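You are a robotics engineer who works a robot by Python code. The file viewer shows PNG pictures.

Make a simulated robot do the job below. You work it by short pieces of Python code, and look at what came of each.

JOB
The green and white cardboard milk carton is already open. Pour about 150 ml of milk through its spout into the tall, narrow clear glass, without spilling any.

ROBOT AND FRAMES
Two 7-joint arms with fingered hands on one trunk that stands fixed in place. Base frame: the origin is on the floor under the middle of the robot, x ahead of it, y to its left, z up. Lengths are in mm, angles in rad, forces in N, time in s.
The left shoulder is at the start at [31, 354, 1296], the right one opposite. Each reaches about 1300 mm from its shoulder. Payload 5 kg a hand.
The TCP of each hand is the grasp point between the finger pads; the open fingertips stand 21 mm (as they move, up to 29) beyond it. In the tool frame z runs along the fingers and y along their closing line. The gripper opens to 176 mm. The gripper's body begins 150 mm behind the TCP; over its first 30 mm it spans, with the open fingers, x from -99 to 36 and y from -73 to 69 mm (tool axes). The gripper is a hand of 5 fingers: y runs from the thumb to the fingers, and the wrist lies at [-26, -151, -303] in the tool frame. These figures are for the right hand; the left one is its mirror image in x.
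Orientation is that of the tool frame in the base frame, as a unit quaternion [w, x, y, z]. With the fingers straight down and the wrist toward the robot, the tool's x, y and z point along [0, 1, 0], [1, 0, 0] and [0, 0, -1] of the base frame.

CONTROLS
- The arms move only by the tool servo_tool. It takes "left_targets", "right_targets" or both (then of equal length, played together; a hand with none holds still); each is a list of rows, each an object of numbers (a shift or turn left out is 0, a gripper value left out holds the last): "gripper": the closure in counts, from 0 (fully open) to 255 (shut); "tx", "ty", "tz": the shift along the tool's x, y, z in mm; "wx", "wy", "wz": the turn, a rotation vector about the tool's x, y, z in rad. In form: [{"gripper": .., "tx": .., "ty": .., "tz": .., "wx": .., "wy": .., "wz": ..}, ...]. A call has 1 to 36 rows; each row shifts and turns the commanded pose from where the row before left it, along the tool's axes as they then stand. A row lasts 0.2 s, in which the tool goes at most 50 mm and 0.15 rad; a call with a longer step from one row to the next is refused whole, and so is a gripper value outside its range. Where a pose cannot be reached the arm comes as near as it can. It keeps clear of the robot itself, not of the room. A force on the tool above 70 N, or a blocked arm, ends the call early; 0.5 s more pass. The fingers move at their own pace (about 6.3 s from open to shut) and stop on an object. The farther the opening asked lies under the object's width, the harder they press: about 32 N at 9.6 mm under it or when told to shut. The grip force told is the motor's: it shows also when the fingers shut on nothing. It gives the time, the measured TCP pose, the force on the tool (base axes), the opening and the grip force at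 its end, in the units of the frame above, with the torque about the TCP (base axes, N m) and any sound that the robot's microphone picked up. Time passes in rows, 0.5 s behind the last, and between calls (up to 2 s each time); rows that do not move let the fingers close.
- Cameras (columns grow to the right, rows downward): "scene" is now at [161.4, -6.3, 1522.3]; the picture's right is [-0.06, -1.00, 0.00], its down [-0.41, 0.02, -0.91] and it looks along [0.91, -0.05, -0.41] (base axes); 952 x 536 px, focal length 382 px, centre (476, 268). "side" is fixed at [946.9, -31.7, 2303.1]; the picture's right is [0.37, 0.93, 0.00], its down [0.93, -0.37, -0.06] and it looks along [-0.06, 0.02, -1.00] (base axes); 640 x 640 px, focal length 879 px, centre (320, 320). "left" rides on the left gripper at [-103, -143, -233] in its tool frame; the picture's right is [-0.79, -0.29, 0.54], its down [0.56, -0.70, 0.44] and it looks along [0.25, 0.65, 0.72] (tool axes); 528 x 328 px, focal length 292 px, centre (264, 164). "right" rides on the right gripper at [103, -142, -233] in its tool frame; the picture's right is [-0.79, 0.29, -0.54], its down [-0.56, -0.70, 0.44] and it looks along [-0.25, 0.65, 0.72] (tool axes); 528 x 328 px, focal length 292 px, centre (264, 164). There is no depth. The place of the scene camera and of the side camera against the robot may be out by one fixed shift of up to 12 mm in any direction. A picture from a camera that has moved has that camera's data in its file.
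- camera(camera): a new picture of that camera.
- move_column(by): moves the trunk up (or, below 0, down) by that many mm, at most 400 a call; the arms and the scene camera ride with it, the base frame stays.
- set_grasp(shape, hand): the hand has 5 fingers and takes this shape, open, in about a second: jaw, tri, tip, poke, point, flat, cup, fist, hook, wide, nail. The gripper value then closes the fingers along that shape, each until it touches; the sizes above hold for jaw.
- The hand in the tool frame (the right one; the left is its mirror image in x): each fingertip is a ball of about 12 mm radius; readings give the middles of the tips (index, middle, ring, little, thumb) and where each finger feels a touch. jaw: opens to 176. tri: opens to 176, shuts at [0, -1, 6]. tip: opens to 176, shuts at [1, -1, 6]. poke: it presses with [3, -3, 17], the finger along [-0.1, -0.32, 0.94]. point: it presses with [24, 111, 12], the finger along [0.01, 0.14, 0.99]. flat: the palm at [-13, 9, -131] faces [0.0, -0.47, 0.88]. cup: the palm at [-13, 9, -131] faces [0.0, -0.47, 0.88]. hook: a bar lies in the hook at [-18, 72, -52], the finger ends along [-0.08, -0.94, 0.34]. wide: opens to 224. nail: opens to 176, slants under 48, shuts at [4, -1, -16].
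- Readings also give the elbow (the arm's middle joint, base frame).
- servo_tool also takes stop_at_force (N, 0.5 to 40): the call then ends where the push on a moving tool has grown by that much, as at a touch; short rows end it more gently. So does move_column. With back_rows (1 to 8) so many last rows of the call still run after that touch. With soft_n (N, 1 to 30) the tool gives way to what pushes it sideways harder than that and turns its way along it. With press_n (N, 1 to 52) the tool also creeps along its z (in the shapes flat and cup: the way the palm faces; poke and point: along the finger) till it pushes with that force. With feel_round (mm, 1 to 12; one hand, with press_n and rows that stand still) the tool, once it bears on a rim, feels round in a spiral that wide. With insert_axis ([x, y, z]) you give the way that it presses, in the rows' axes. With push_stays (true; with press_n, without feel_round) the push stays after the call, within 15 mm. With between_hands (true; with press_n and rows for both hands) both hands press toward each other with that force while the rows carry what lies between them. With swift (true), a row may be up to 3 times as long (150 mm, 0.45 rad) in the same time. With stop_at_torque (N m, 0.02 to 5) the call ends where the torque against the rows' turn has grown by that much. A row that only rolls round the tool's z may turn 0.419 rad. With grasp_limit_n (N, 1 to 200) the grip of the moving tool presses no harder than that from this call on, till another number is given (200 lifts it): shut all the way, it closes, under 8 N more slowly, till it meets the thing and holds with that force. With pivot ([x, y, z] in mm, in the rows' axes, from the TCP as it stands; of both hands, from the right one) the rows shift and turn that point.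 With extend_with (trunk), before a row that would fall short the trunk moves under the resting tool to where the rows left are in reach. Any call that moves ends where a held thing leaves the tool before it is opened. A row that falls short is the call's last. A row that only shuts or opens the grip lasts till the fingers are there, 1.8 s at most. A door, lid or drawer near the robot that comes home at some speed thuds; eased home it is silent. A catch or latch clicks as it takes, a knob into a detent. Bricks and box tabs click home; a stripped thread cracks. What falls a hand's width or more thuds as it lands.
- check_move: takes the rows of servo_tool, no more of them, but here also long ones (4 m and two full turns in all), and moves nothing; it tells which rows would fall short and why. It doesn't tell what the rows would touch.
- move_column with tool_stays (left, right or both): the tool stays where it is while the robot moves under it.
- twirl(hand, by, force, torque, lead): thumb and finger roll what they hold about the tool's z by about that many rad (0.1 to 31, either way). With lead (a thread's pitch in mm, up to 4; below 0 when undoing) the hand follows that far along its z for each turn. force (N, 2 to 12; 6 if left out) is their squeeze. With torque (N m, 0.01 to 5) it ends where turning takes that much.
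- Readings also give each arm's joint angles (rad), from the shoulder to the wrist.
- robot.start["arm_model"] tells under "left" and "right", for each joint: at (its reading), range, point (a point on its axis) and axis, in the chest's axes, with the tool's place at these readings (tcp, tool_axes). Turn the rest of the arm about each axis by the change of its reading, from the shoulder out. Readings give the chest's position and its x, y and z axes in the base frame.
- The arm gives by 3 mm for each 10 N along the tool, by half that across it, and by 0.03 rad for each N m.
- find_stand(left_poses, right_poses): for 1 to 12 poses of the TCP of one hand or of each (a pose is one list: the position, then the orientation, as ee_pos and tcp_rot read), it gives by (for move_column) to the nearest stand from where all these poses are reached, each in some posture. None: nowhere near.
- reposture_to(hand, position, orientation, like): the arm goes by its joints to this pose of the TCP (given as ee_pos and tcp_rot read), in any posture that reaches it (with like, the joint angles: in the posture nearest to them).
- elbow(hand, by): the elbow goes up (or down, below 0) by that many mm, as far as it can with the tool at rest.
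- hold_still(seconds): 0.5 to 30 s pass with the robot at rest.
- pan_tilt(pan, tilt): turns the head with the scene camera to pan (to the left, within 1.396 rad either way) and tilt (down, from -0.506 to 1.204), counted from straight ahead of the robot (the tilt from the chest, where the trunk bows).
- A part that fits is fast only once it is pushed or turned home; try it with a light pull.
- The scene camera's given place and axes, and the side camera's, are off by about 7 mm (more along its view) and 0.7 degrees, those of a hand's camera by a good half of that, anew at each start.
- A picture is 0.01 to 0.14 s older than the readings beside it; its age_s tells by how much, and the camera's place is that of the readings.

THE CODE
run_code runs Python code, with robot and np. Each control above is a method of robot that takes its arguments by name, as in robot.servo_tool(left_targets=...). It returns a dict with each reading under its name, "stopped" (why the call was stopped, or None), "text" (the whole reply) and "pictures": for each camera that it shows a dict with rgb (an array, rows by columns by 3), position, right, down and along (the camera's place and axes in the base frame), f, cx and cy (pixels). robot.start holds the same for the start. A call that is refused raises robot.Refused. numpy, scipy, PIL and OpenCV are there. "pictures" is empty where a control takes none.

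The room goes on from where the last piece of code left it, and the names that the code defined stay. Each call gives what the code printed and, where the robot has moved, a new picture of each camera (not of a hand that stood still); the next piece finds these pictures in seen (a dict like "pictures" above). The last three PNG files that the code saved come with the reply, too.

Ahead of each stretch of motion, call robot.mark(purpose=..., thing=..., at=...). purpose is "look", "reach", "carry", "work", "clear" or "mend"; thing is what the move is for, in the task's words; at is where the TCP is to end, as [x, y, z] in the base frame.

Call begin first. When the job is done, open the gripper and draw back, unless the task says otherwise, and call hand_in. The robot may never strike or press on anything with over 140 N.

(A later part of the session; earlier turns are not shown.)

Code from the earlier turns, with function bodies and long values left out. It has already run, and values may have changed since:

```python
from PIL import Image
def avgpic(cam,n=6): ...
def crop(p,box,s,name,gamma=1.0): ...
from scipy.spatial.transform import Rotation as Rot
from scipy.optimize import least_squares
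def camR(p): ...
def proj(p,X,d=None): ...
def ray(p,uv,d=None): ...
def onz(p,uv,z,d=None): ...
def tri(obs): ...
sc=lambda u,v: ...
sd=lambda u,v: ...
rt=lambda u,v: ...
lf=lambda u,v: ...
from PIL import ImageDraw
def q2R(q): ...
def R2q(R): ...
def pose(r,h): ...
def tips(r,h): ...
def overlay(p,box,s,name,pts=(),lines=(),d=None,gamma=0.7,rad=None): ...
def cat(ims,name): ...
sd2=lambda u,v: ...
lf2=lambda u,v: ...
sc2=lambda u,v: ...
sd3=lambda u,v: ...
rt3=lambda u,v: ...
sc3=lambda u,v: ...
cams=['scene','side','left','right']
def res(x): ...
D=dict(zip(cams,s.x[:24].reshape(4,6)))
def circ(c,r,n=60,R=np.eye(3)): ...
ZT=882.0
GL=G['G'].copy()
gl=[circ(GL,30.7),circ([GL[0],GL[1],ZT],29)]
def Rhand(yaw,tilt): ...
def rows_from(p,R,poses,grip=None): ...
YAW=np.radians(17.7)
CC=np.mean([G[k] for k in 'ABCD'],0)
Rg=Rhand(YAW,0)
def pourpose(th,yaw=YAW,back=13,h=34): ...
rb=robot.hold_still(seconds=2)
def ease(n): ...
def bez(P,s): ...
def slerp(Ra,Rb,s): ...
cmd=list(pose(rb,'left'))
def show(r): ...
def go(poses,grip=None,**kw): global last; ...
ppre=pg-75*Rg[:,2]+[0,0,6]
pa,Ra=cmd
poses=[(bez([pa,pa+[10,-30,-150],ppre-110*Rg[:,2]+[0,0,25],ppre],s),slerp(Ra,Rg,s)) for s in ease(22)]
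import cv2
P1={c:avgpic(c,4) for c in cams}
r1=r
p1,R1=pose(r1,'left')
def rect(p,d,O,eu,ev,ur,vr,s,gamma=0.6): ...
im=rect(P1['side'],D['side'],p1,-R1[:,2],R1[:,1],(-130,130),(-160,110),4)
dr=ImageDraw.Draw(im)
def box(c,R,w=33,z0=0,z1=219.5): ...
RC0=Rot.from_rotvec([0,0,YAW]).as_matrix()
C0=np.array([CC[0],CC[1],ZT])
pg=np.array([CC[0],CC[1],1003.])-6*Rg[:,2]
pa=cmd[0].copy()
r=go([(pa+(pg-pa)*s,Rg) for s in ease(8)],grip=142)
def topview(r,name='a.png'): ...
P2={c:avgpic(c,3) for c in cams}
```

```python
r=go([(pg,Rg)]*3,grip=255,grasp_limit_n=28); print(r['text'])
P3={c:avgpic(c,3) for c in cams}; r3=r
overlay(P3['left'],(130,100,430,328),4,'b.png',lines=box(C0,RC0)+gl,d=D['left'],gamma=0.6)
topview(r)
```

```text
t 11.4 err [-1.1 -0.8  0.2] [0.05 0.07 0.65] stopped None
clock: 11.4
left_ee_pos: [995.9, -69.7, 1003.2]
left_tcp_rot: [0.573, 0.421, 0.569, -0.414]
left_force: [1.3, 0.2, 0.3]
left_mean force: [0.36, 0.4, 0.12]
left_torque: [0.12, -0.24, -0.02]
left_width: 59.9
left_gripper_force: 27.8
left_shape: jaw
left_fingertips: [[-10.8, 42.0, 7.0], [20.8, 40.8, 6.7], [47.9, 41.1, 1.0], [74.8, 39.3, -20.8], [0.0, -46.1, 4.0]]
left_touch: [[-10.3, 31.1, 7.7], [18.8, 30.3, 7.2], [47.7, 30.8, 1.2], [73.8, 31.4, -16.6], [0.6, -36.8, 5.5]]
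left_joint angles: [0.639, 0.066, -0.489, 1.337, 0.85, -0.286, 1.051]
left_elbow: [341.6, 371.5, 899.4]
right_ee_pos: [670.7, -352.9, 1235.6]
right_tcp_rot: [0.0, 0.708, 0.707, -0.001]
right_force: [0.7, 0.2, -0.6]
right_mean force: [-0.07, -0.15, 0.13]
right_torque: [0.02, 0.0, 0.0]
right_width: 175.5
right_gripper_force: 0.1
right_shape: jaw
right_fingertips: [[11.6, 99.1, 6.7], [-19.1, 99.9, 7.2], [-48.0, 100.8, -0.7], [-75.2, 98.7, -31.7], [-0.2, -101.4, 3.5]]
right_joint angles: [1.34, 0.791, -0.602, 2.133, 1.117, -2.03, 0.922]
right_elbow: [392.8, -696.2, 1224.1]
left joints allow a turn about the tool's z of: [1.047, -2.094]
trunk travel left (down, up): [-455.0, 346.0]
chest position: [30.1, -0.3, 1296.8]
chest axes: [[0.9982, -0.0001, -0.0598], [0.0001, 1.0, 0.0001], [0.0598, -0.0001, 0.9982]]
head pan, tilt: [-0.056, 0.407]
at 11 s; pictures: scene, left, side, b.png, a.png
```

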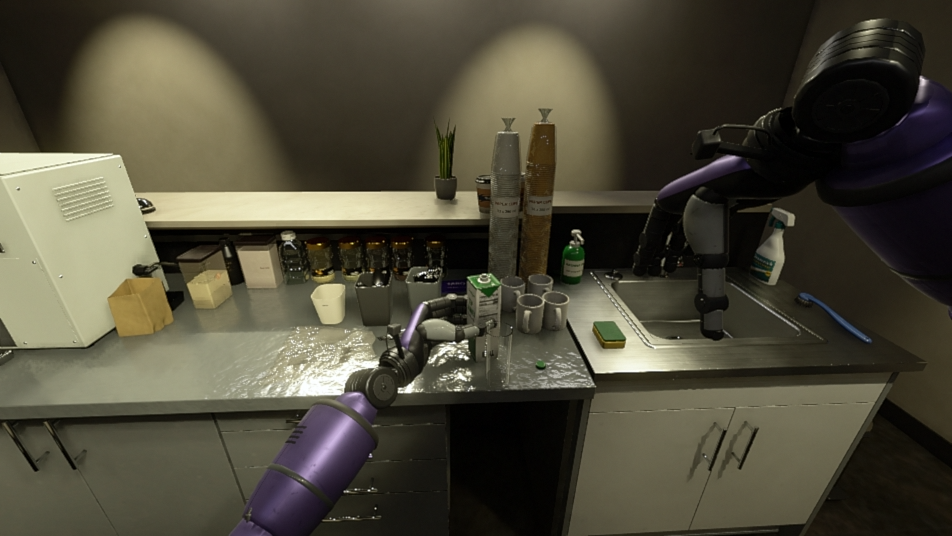

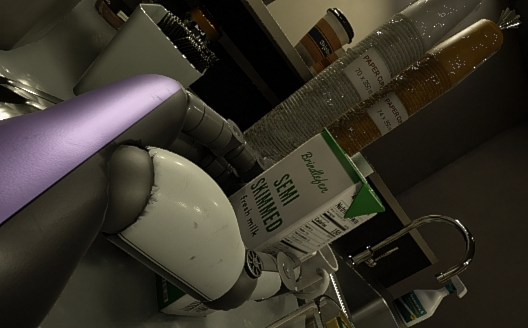

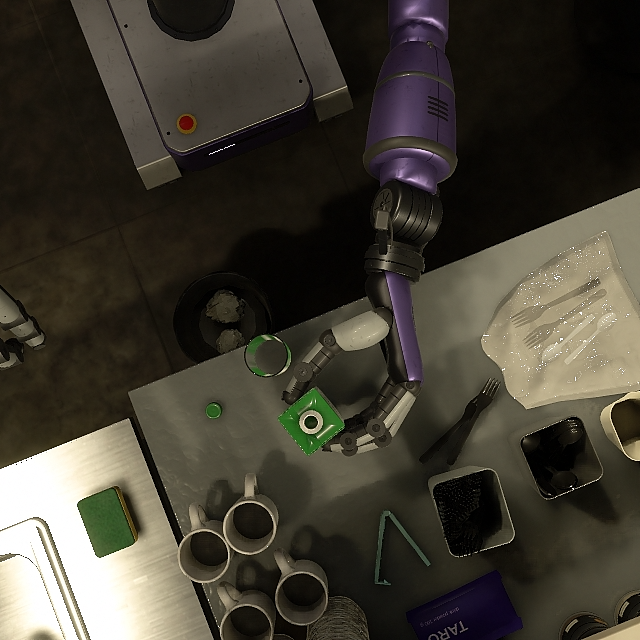

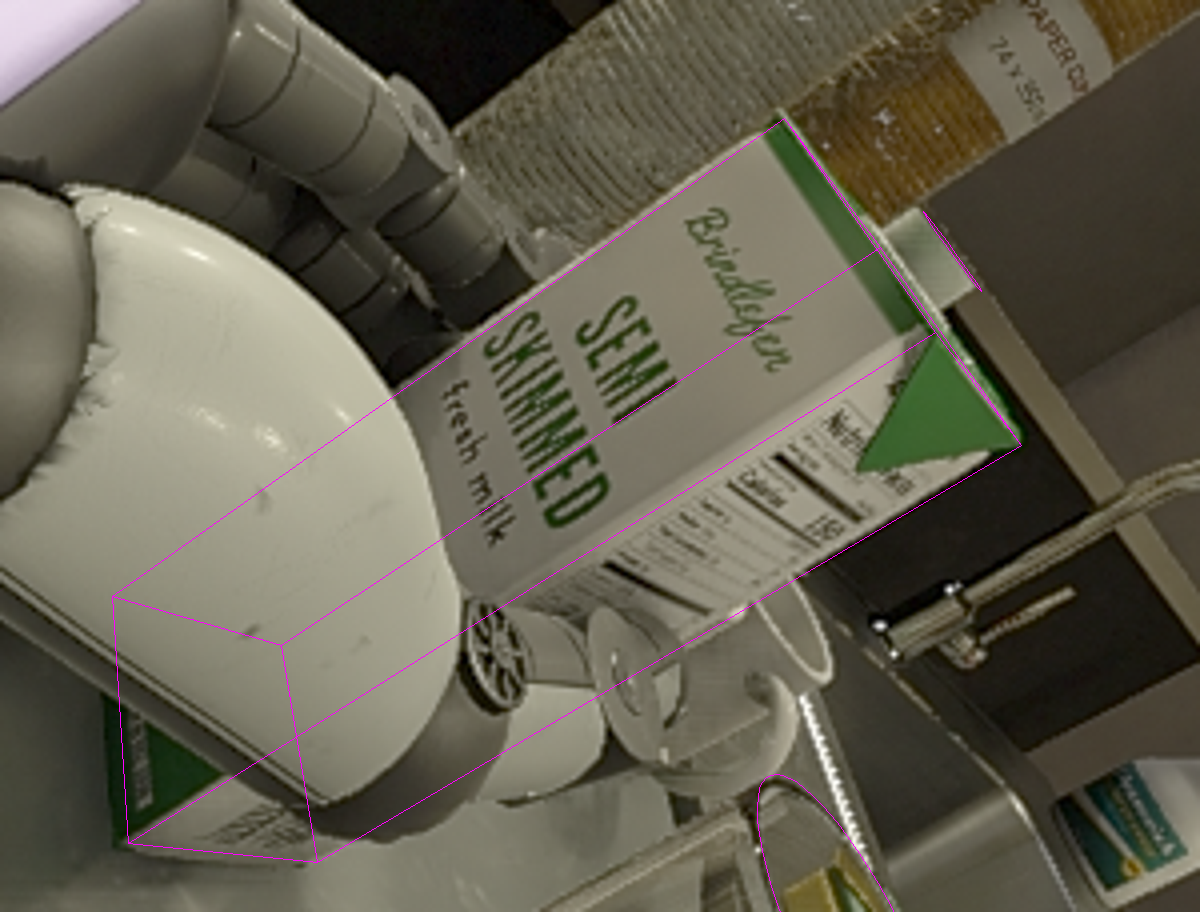

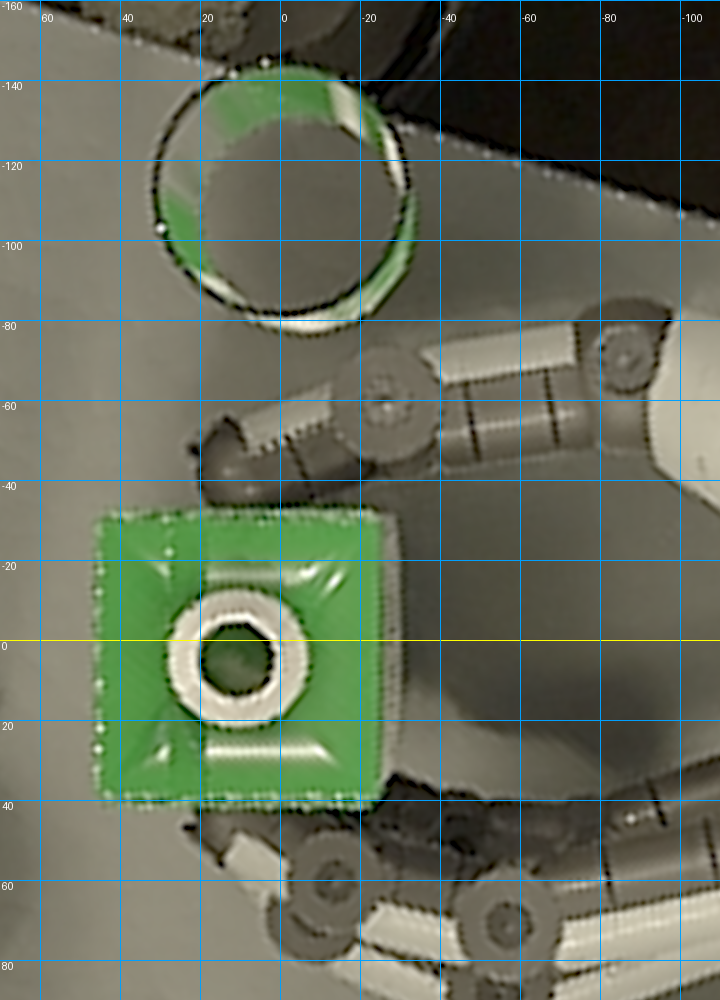

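```python
ey,ez=Rg[:,1],Rg[:,2]; up=np.array([0,0,1.])
pst=np.array([GL[0],GL[1],1040.])-125*ez
robot.mark(purpose='carry',thing='milk carton',at=pst.tolist())
ctrl=[pg,pg+50*up,pg+40*up-125*ez+10*ey,pst-10*ez+70*ey,pst]
poses=[(bez(ctrl,s),Rg) for s in ease(16)]
for p,_ in poses: print(np.round(Rg.T@(GL-p)),end=' ')
r=go(poses); show(r)
rw=robot.hold_still(seconds=6); show(rw)
P4={c:avgpic(c,3) for c in cams}; r4=rw
p3,R3=pose(r3,'left'); cT=R3.T@(C0-p3); RcT=R3.T@RC0
p4,R4=pose(r4,'left')
L=box(p4+R4@cT,R4@RcT)+gl
overlay(P4['left'],(130,100,430,328),4,'a.png',lines=L,d=D['left'],gamma=0.6)
cat([overlay(P4['side'],(235,270,420,400),5,'t.jpg',lines=L,d=D['side']),overlay(P4['scene'],(400,260,530,400),5,'t.jpg',lines=L,d=D['scene'])],'b.png')
```

```text
[ -24. -112.   -1.] [ -18. -112.    1.] [ -11. -113.    5.] [  -3. -113.   14.] [   4. -112.   29.] [   9. -110.   47.] [  12. -106.   68.] [ 13. -99.  88.] [ 13. -88. 105.] [ 12. -74. 117.] [ 12. -57. 124.] [ 11. -41. 127.] [ 11. -25. 127.] [ 11. -12. 126.] [ 11.  -3. 125.] [ 11.   0. 125.] t 15.8 err [-1.7 -0.3  1.3] [0.21 0.   0.  ] stopped None
{'stopped': None, 'clock': 15.8, 'left_ee_pos': [850.1, 16.3, 1041.3], 'left_tcp_rot': [0.57, 0.418, 0.57, -0.418], 'left_force': [0.8, -1.0, -6.2], 'left_torque': [0.0, -0.01, -0.01], 'left_width': 59.4, 'left_gripper_force': 28.1, 'left_fingertips': [[-9.8, 40.4, 7.4], [20.8, 40.8, 6.7], [47.1, 39.8, 0.8], [74.8, 39.3, -20.8], [0.7, -46.8, 5.6]], 'left_touch': [[-9.9, 31.7, 6.3], [19.7, 31.4, 7.3], [48.5, 30.6, 1.3], None, [0.3, -36.1, 4.6]], 'left_joint angles': [0.375, 0.23, -0.407, 1.85, 0.616, -0.473, 1.344], 'left_elbow': [220.2, 455.4, 842.4], "left joints allow a turn about the tool's z of": [5.76, -2.618], 'chest position': [30.4, -0.3, 1296.7]}
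{'stopped': None, 'clock': 21.8, 'left_ee_pos': [850.1, 16.5, 1041.1], 'left_tcp_rot': [0.57, 0.418, 0.571, -0.417], 'left_force': [0.3, -0.1, -7.5], 'left_mean force': [-0.1, -0.11, -6.68], 'left_torque': [-0.01, -0.02, 0.03], 'left_width': 58.4, 'left_gripper_force': 28.1, 'left_fingertips': [[-9.8, 40.4, 7.4], [19.2, 40.7, 6.9], [49.5, 40.9, 0.5], [75.7, 38.3, -20.7], [0.7, -46.8, 5.6]], 'left_touch': [[-9.6, 30.1, 6.5], [19.2, 31.7, 7.0], [48.3, 31.4, 0.2], [75.4, 29.8, -16.3], [0.5, -35.9, 4.7]], 'left_joint angles': [0.374, 0.229, -0.407, 1.85, 0.614, -0.475, 1.346], 'left_elbow': [219.2, 454.9, 839.9], 'chest position': [30.4, -0.3, 1296.7]}
at 22 s; pictures: scene, left, side, a.png, b.png
```

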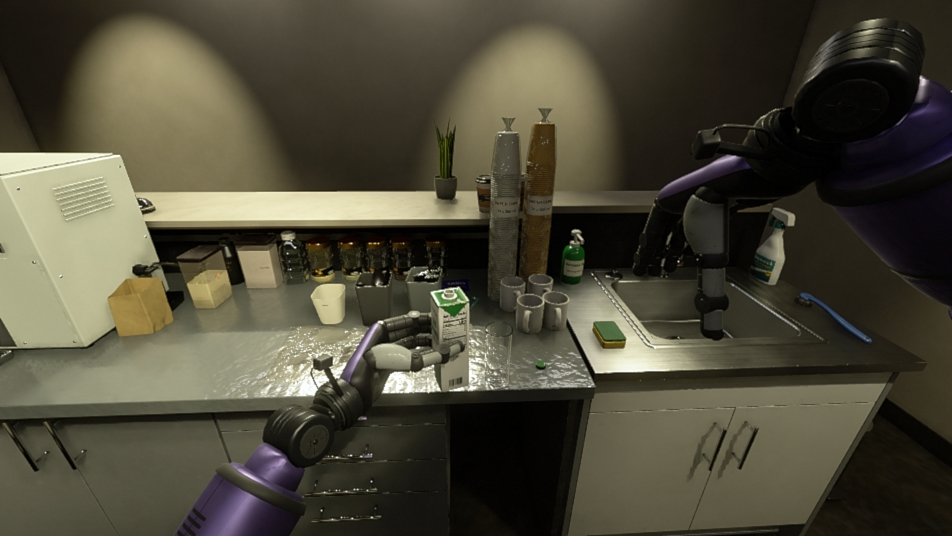

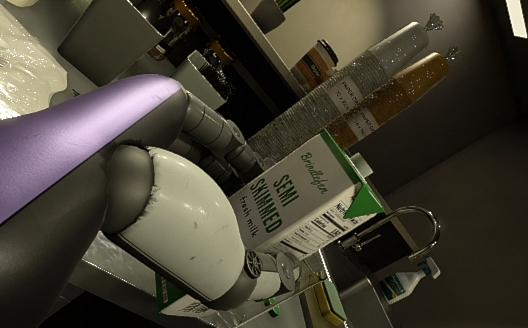

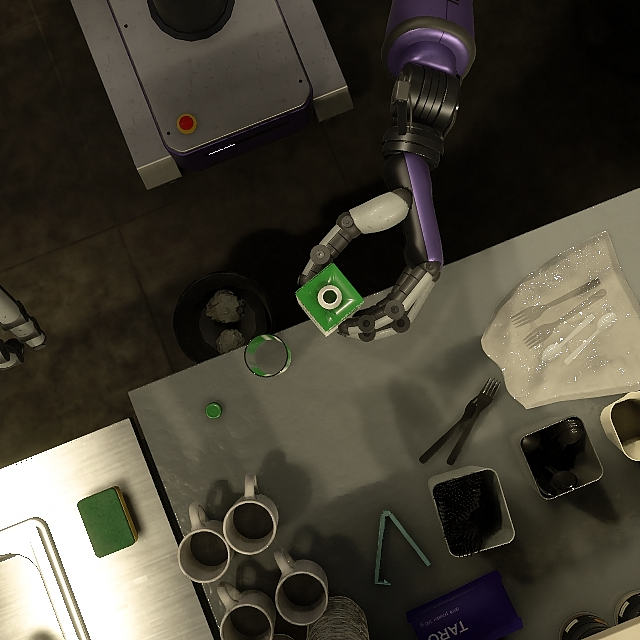

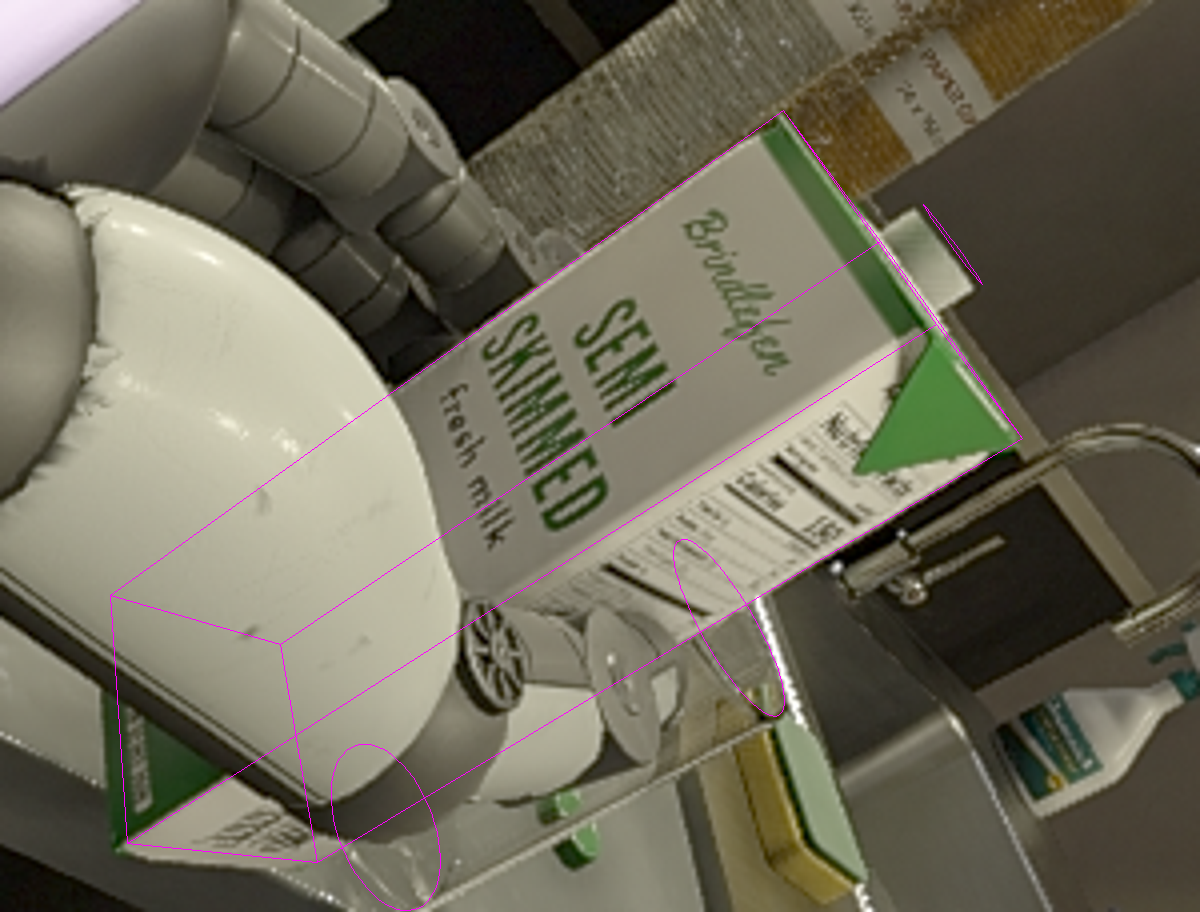

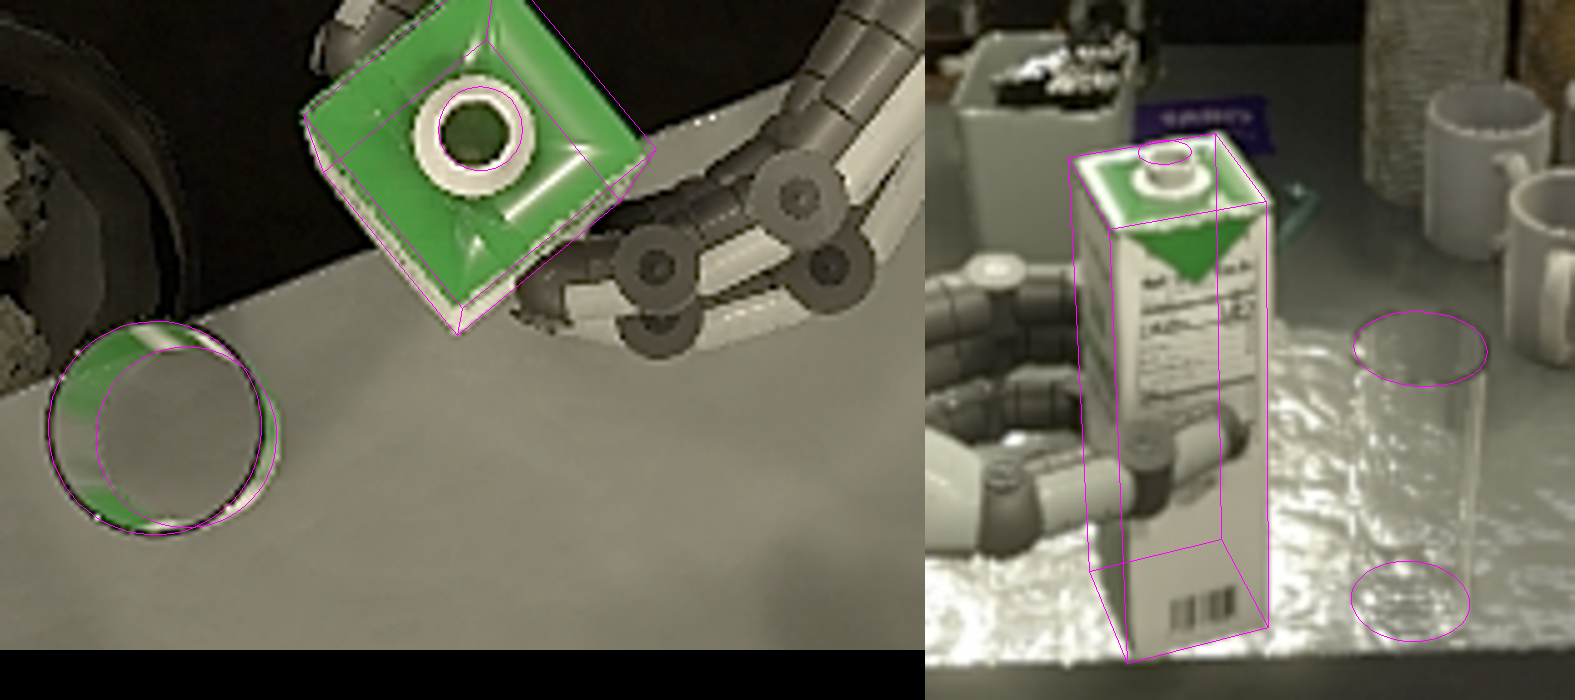

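```python
W0=-rw['left_mean force'][2]
GL[2]=1029.0
lipT=np.array([-109.5,0.,16.])
def pp(thd,Ls,clr,lat=0.):
    th=np.radians(thd); R=Rhand(YAW,th)
    Lh=(clr+24.5+max(0,np.cos(th))*(31.7+Ls))/np.sin(th)
    return GL+Ls*ez+lat*ey+Lh*up-R@lipT,R
pe,Re=pp(72,-14,12)
poses=[]
for s in ease(24):
    th=np.radians(72*s); p=pst+(pe-pst)*np.array([s,s,s*s]); R=Rhand(YAW,th); poses.append((p,R))
    l=p+R@lipT-GL; q=R.T@(GL-31.7*ez-p)
    print(round(72*s),np.round([l@ez,l[2],q[2]-40.5,(p+R@[122,0,40])[2]-ZT]),end='; ')
print(robot.check_move(left_targets=rows_from(*cmd,poses+[pp(85,-12,7),pp(95,-12,7)]))['text'])
robot.mark(purpose='work',thing='pour milk from the carton into the tall glass',at=pp(86,-12,7)[0].tolist())
r=go(poses); show(r)
def look(r,n=3,extra=[]):
    PP={c:avgpic(c,n) for c in cams}
    p4,R4=pose(r,'left'); L=box(p4+R4@cT,R4@RcT)+gl+extra
    overlay(PP['left'],(270,110,460,328),5,'a.png',lines=L,d=D['left'],gamma=0.7)
    cat([overlay(PP['side'],(230,300,330,400),7,'t.jpg',lines=L,d=D['side']),overlay(PP['scene'],(455,280,535,395),7,'t.jpg',lines=L,d=D['scene'])],'b.png')
    overlay(PP['right'],(50,0,180,150),6,'c.png',lines=L,d=D['right'],gamma=0.9)
    return PP
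P5=look(r); r5=r
```

```text
0 [-108.  120.   53.   36.]; 1 [-106.  120.   53.   35.]; 3 [-103.  120.   53.   34.]; 5 [-99. 119.  53.  33.]; 8 [-94. 117.  53.  32.]; 11 [-88. 116.  53.  31.]; 15 [-81. 113.  52.  30.]; 19 [-74. 111.  51.  31.]; 23 [-67. 107.  50.  31.]; 27 [-60. 103.  48.  33.]; 32 [-53.  99.  46.  36.]; 36 [-47.  94.  43.  39.]; 40 [-41.  88.  40.  44.]; 45 [-35.  83.  36.  49.]; 49 [-30.  77.  33.  55.]; 53 [-26.  72.  30.  61.]; 57 [-23.  66.  26.  67.]; 61 [-20.  61.  23.  74.]; 64 [-18.  56.  20.  80.]; 67 [-16.  52.  17.  85.]; 69 [-15.  49.  15.  90.]; 71 [-15.  46.  13.  94.]; 72 [-14.  45.  12.  96.]; 72 [-14.  44.  12.  97.]; every row is in reach
left fingertips at the last pose, as now bent (base frame): [[893.0, 15.0, 1079.0], [885.0, 43.0, 1082.0], [875.0, 70.0, 1091.0], [867.0, 93.0, 1114.0], [807.0, -2.0, 1082.0]]
t 27.1 err [-2.9  1.4  0.5] [-0.19 -0.08  0.26] stopped None
{'stopped': None, 'clock': 27.1, 'left_ee_pos': [849.5, 16.1, 1055.0], 'left_tcp_rot': [0.128, 0.584, 0.796, -0.091], 'left_force': [-0.9, 0.5, -5.2], 'left_torque': [-0.06, -0.11, 0.0], 'left_width': 57.4, 'left_gripper_force': 27.5, 'left_fingertips': [[-9.6, 40.9, 7.4], [19.2, 41.8, 7.7], [49.1, 35.8, -0.8], [74.4, 38.2, -21.8], [1.8, -46.1, 5.2]], 'left_touch': [[-9.4, 31.0, 7.2], [19.7, 32.1, 7.4], None, None, [1.9, -35.6, 5.3]], 'left_joint angles': [1.162, 0.229, -0.887, 1.735, 0.49, -1.754, 1.37], 'left_elbow': [483.5, 440.5, 1101.6], "left joints allow a turn about the tool's z of": [2.967, -2.094], 'chest position': [30.1, -0.3, 1298.0]}
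at 27 s; pictures: scene, left, side, a.png, b.png, c.png
```

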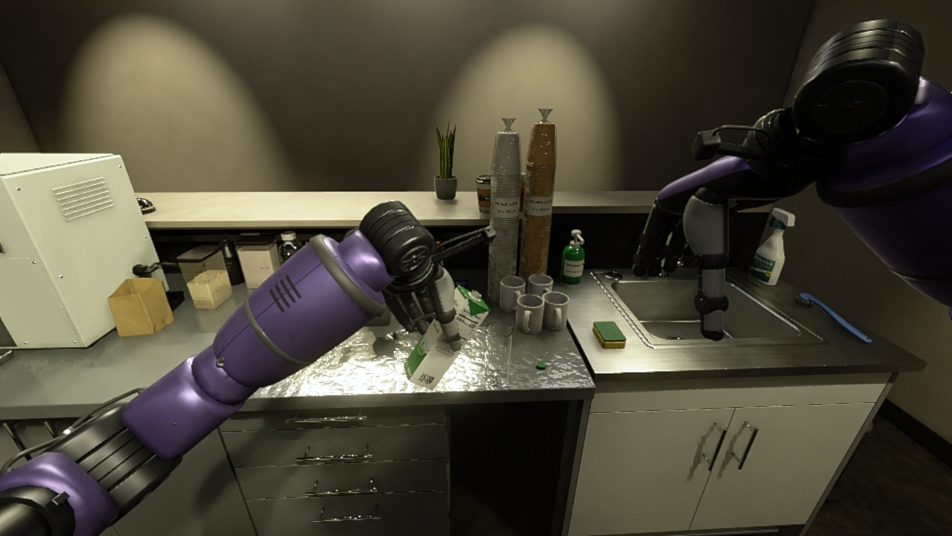

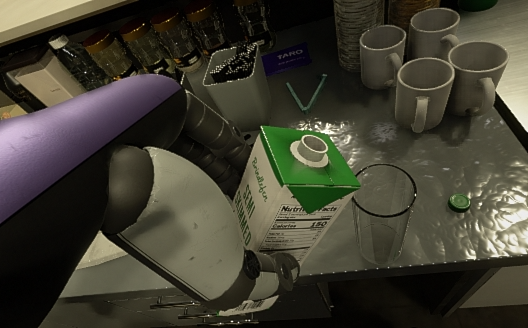

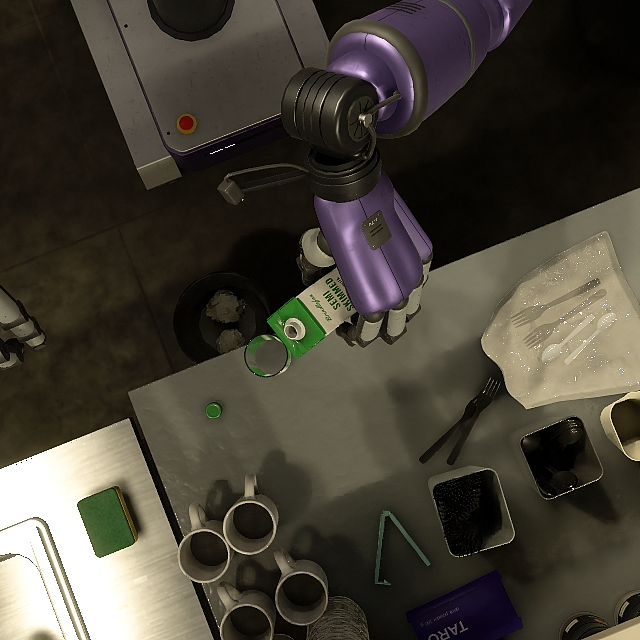

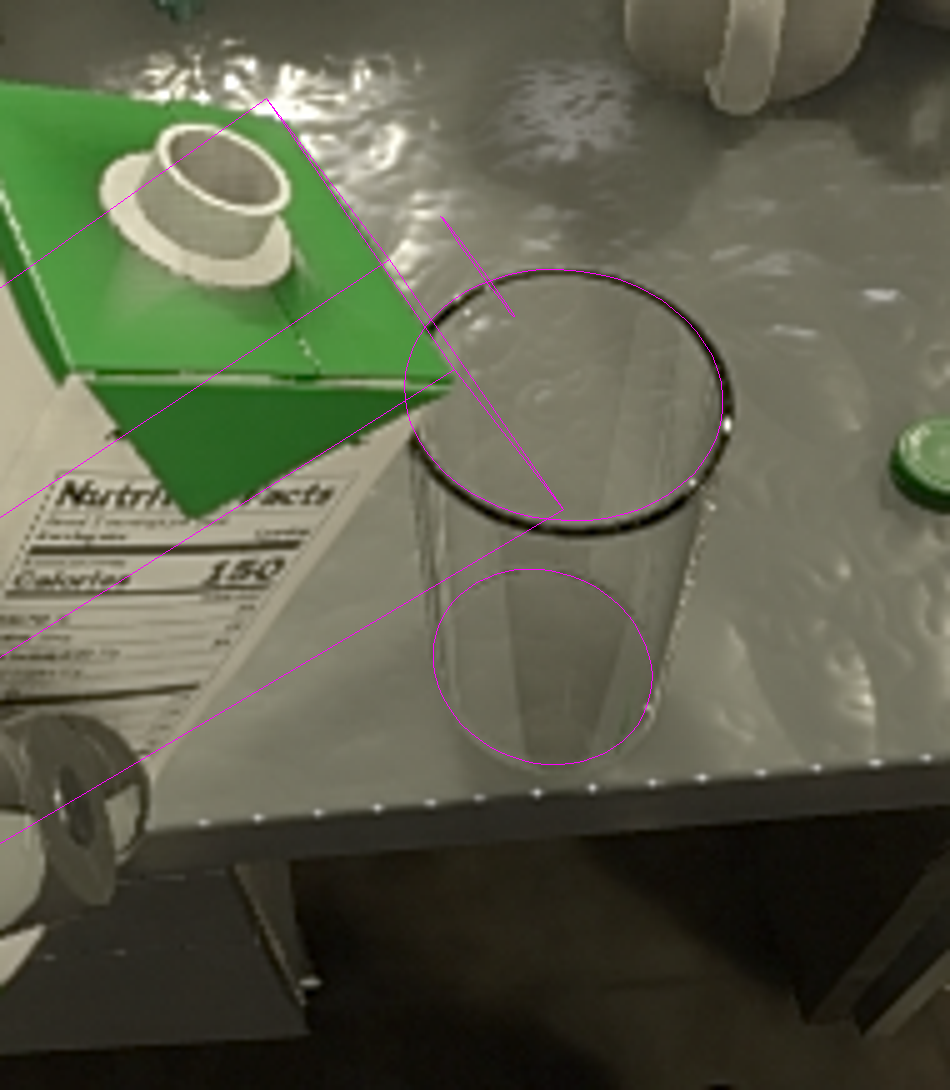

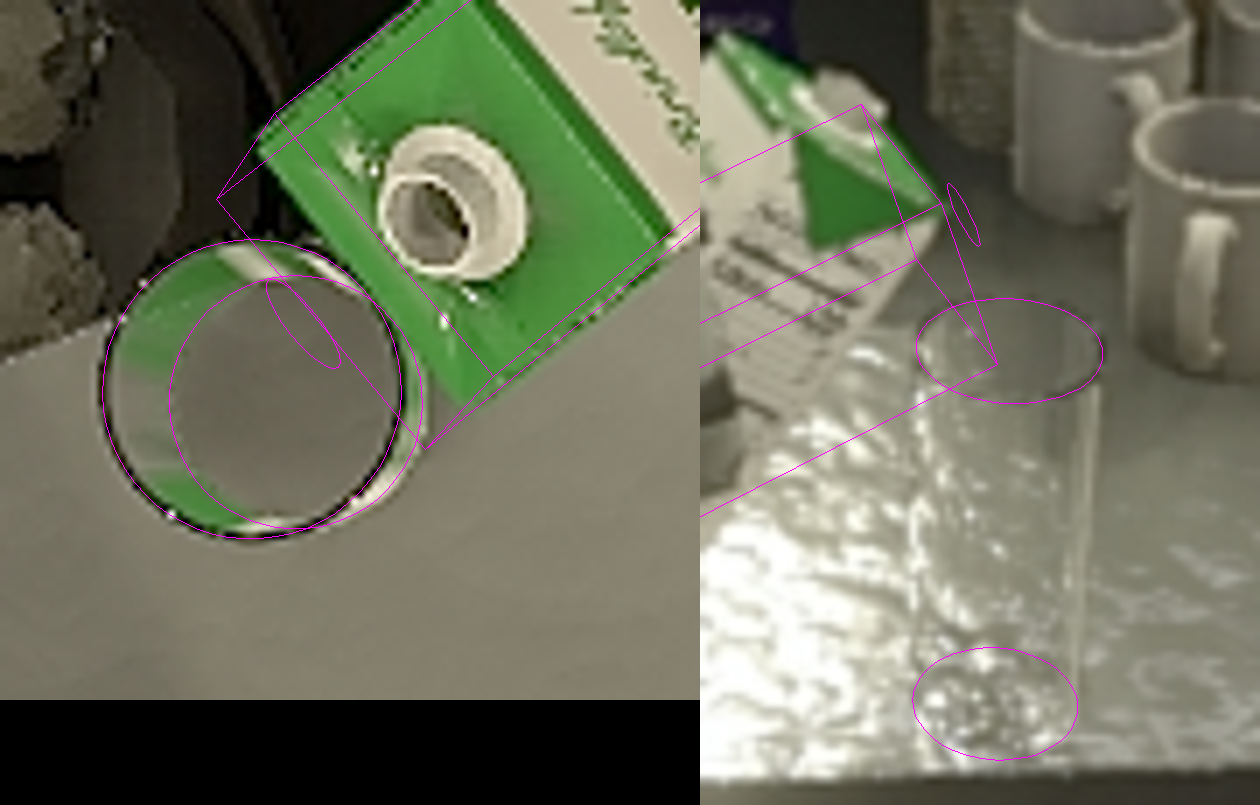

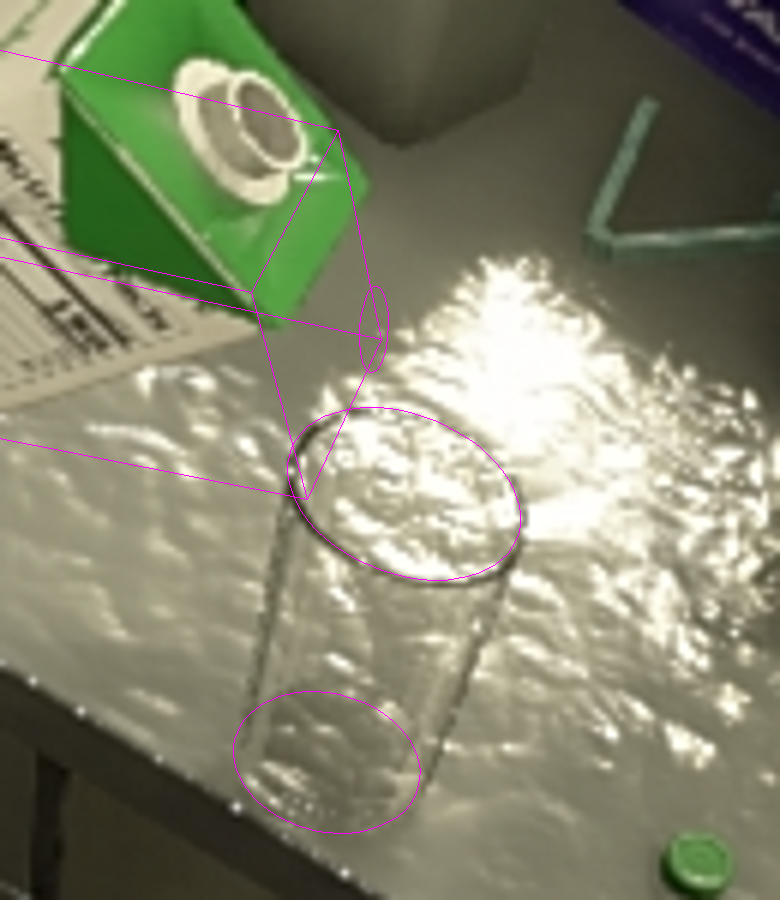

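```python
P6={c:avgpic(c,3) for c in cams}
print({c:np.abs(P6[c]['rgb']-P5[c]['rgb']).mean() for c in cams}, r5.get('pictures',{}).keys())
print(r5['text'])
crop(P6['left'],(200,110,380,328),5,'a.png',0.7)
if 'left' in r5['pictures']: crop(r5['pictures']['left'],(200,110,380,328),5,'b.png',0.7)
crop(P6['scene'],(380,270,530,400),7,'c.png',0.8)
```

```text
{'scene': np.float64(0.48959465627046833), 'side': np.float64(0.4825946723090278), 'left': np.float64(1.3793941703621582), 'right': np.float64(4.686198879034245)} dict_keys([])
clock: 27.1
left_ee_pos: [849.5, 16.1, 1055.0]
left_tcp_rot: [0.128, 0.584, 0.796, -0.091]
left_force: [-0.9, 0.5, -5.2]
left_torque: [-0.06, -0.11, 0.0]
left_width: 57.4
left_gripper_force: 27.5
left_shape: jaw
left_fingertips: [[-9.6, 40.9, 7.4], [19.2, 41.8, 7.7], [49.1, 35.8, -0.8], [74.4, 38.2, -21.8], [1.8, -46.1, 5.2]]
left_touch: [[-9.4, 31.0, 7.2], [19.7, 32.1, 7.4], -, -, [1.9, -35.6, 5.3]]
left_joint angles: [1.162, 0.229, -0.887, 1.735, 0.49, -1.754, 1.37]
left_elbow: [483.5, 440.5, 1101.6]
right_ee_pos: [670.9, -352.7, 1235.5]
right_tcp_rot: [0.0, 0.708, 0.707, -0.001]
right_force: [-0.9, -0.2, -0.1]
right_torque: [-0.04, -0.03, -0.02]
right_width: 175.5
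right_gripper_force: 0.1
right_shape: jaw
right_fingertips: [[11.6, 99.1, 6.7], [-19.1, 99.9, 7.2], [-48.0, 100.8, -0.7], [-75.2, 98.7, -31.7], [-0.2, -101.4, 3.5]]
right_joint angles: [1.339, 0.791, -0.602, 2.133, 1.117, -2.03, 0.922]
right_elbow: [390.8, -695.0, 1223.2]
left joints allow a turn about the tool's z of: [2.967, -2.094]
trunk travel left (down, up): [-455.0, 346.0]
chest position: [30.1, -0.3, 1298.0]
chest axes: [[0.9982, 0.0, -0.0597], [0.0, 1.0, -0.0001], [0.0597, 0.0001, 0.9982]]
head pan, tilt: [-0.056, 0.407]
at 27 s; pictures: a.png, c.png
```

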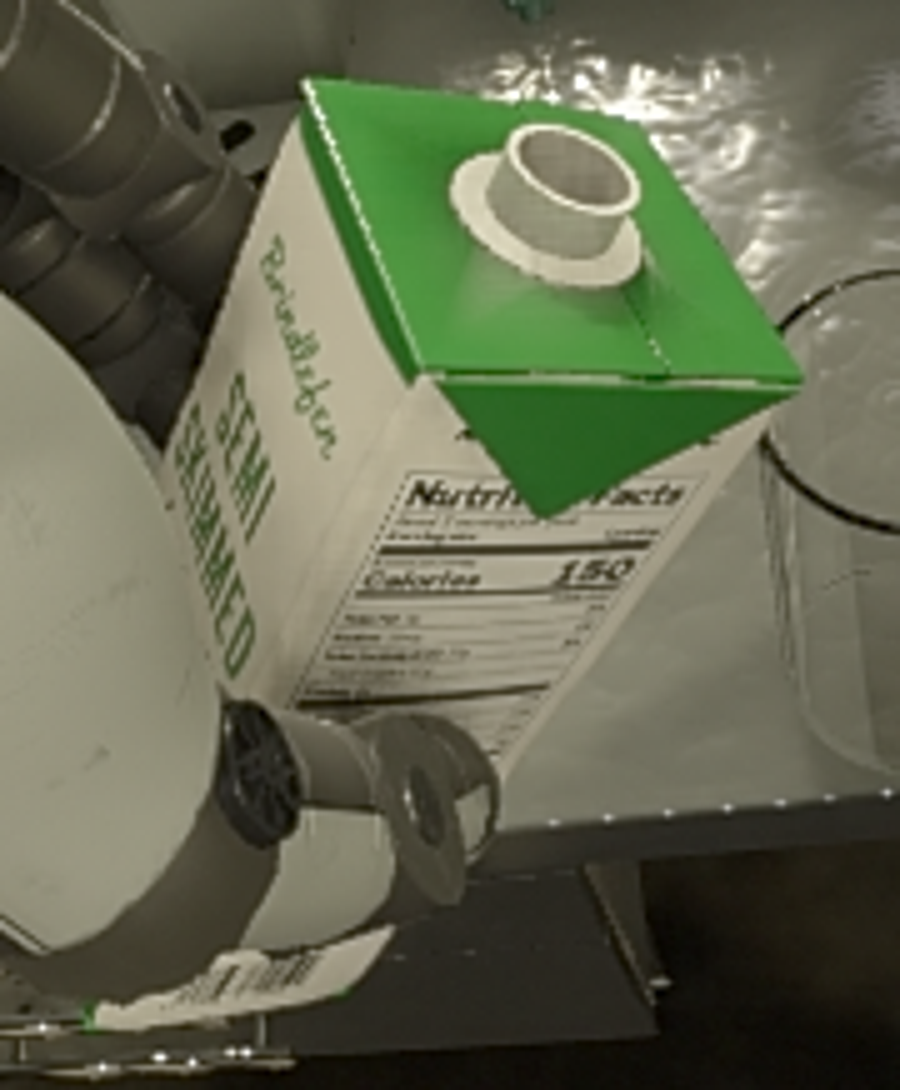

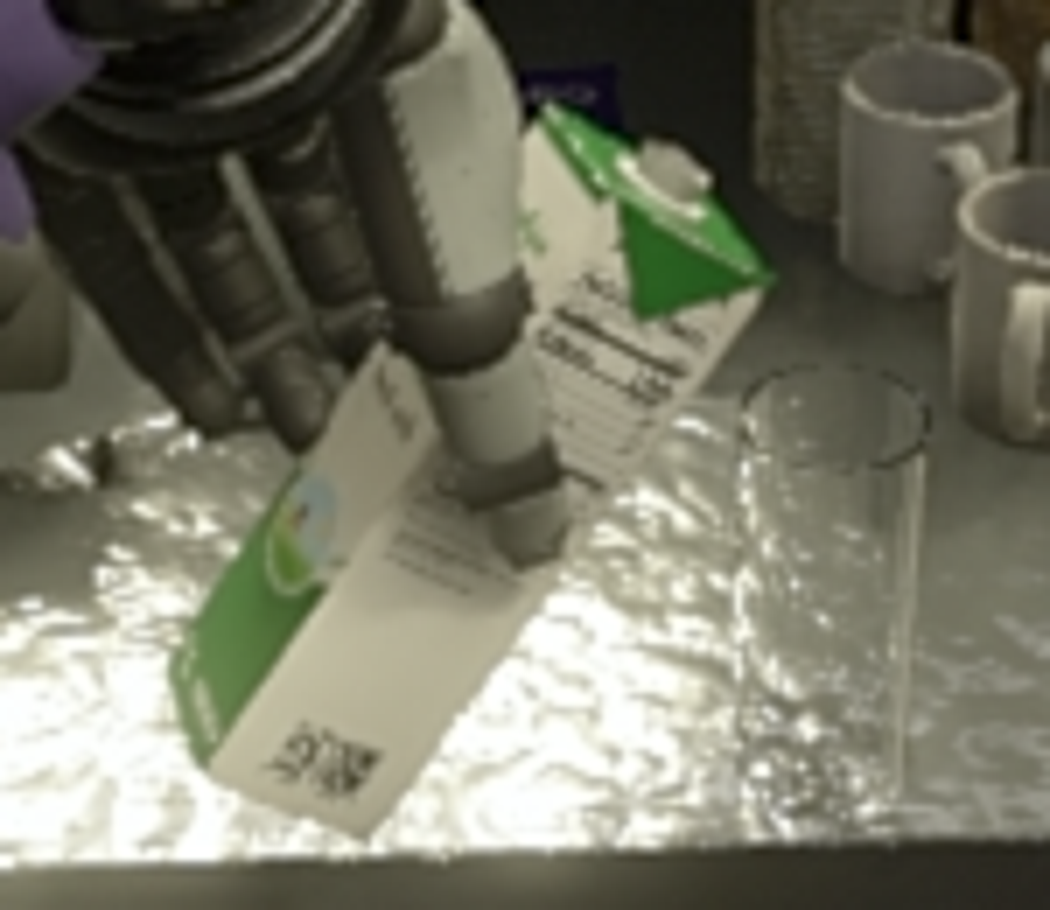

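```python
w=33.0;H=219.5
MP=dict(A=(-w,w,H),B=(-w,-w,H),C=(w,-w,H),D=(w,w,H),S=(0,0,232.2),Ab=(-w,w,0),Bb=(-w,-w,0),Cb=(w,-w,0),Db=(w,w,0))
def fitcarton(PP,obs,c,R,wt=None):
    wt=wt or {}
    def f(x):
        R2=R@Rot.from_rotvec(x[3:]).as_matrix(); o=[]
        for cam,(u0,v0,s,pts) in obs.items():
            for k,uv in pts.items(): o+=list(wt.get(cam,1)*(proj(PP[cam],c+x[:3]+R2@MP[k],D[cam])-[u0+uv[0]/s,v0+uv[1]/s]))
        return np.array(o)
    s=least_squares(f,np.zeros(6),x_scale='jac'); print('res',np.round(s.fun,1))
    return c+s.x[:3],R@Rot.from_rotvec(s.x[3:]).as_matrix()
p5,R5=pose(r5,'left')
obs=dict(left=(200,110,5,dict(D=(303,79),A=(420,373),B=(805,382),C=(642,120),S=(573,169),Ab=(90,1030),Bb=(345,995))),
scene=(380,270,7,dict(D=(548,101),A=(612,190),B=(778,278),Ab=(210,773),Bb=(362,842))),
side=(230,300,7,dict(B=(257,148),C=(463,408),D=(672,240),S=(427,226))),
right=(50,0,6,dict(A=(58,66),B=(275,328),C=(370,182),S=(266,121))))
c5,Rc5=fitcarton(P6,obs,p5+R5@cT,R5@RcT)
print('tilt',np.degrees(np.arccos(Rc5[2,2])),Rc5.round(3),c5)
cT5=R5.T@(c5-p5);RcT5=R5.T@Rc5
print('in-hand rot',np.degrees(Rot.from_matrix(RcT5@RcT.T).as_rotvec()))
print('tips in carton frame now',np.round((np.array(r5['left_fingertips'])-cT5)@RcT5,1))
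print('before',np.round((np.array(r3['left_fingertips'])-cT)@RcT,1))
```

```text
res [ 4.8 -0.3  5.6 -3.2  2.3 -0.7  0.8  0.6  4.6 -1.5 -1.1 -1.1  0.1 -1.2
 -1.1  1.8 -1.1  1.5 -0.8  1.9 -1.4  2.9  2.3  2.5  2.2 -1.4  2.6 -0.2
  4.6 -0.2  3.8 -2.  -5.6 -1.6 -1.6 -1.6 -2.2 -1.5 -2.8 -2.9]
tilt 36.88349860093497 [[ 0.959 -0.191  0.208]
 [ 0.277  0.779 -0.563]
 [-0.054  0.598  0.8  ]] [828.94963535  81.63612814 945.33458987]
in-hand rot [  3.45898407 -35.05455606  -0.2097043 ]
tips in carton frame now [[ 36.9   1.3 133.8]
 [ 37.7  17.6 110.1]
 [ 31.   41.4  90.4]
 [ 32.   73.3  81.8]
 [-50.1   4.9 122.9]]
before [[ 40.5  -1.4 132.5]
 [ 39.7  -1.1 100.9]
 [ 40.3   4.6  73.8]
 [ 38.8  26.5  46.9]
 [-47.4   1.7 120.7]]
at 27 s; pictures: none, as the robot has not moved
```

```python
robot.mark(purpose='mend',thing='milk carton',at=cmd[0].tolist())
r=go([(cmd[0].copy(),cmd[1].copy())]*4,grip=255,grasp_limit_n=200); print(r['text'])
P7={c:avgpic(c,3) for c in cams}; r7=r
crop(P7['left'],(180,110,380,328),5,'a.png',0.7)
crop(P7['scene'],(380,270,530,400),7,'c.png',0.8)
```

```text
t 27.9 err [-1.4  0.1 -0.1] [-0.04 -0.05  0.24] stopped None
clock: 27.9
left_ee_pos: [851.0, 14.8, 1054.4]
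left_tcp_rot: [0.127, 0.584, 0.796, -0.092]
left_force: [0.4, 0.4, -6.4]
left_mean force: [-0.17, -0.32, -6.78]
left_torque: [-0.06, -0.02, 0.03]
left_width: 56.7
left_gripper_force: 31.9
left_shape: jaw
left_fingertips: [[-10.8, 41.3, 7.4], [19.2, 41.8, 7.7], [48.1, 32.0, -1.6], [74.4, 38.2, -21.8], [1.1, -45.8, 4.9]]
left_touch: [[-10.2, 32.4, 7.1], [19.9, 32.4, 7.0], -, -, [1.7, -35.4, 6.4]]
left_joint angles: [1.164, 0.227, -0.888, 1.731, 0.49, -1.756, 1.368]
left_elbow: [483.4, 442.3, 1102.1]
right_ee_pos: [671.0, -352.8, 1235.4]
right_tcp_rot: [0.0, 0.708, 0.707, -0.001]
right_force: [0.6, -0.1, 0.2]
right_mean force: [0.25, -0.12, 0.19]
right_torque: [0.0, -0.01, 0.03]
right_width: 175.5
right_gripper_force: 0.0
right_shape: jaw
right_fingertips: [[11.6, 99.1, 6.7], [-19.1, 99.9, 7.2], [-48.0, 100.8, -0.7], [-75.2, 98.7, -31.7], [-0.2, -101.4, 3.5]]
right_joint angles: [1.339, 0.791, -0.602, 2.133, 1.117, -2.03, 0.922]
right_elbow: [390.8, -695.0, 1223.2]
left joints allow a turn about the tool's z of: [2.967, -2.094]
trunk travel left (down, up): [-455.0, 346.0]
chest position: [30.2, -0.4, 1297.9]
chest axes: [[0.9982, 0.0, -0.0598], [0.0, 1.0, 0.0], [0.0598, 0.0, 0.9982]]
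head pan, tilt: [-0.056, 0.407]
at 28 s; pictures: scene, side, a.png, c.png
```

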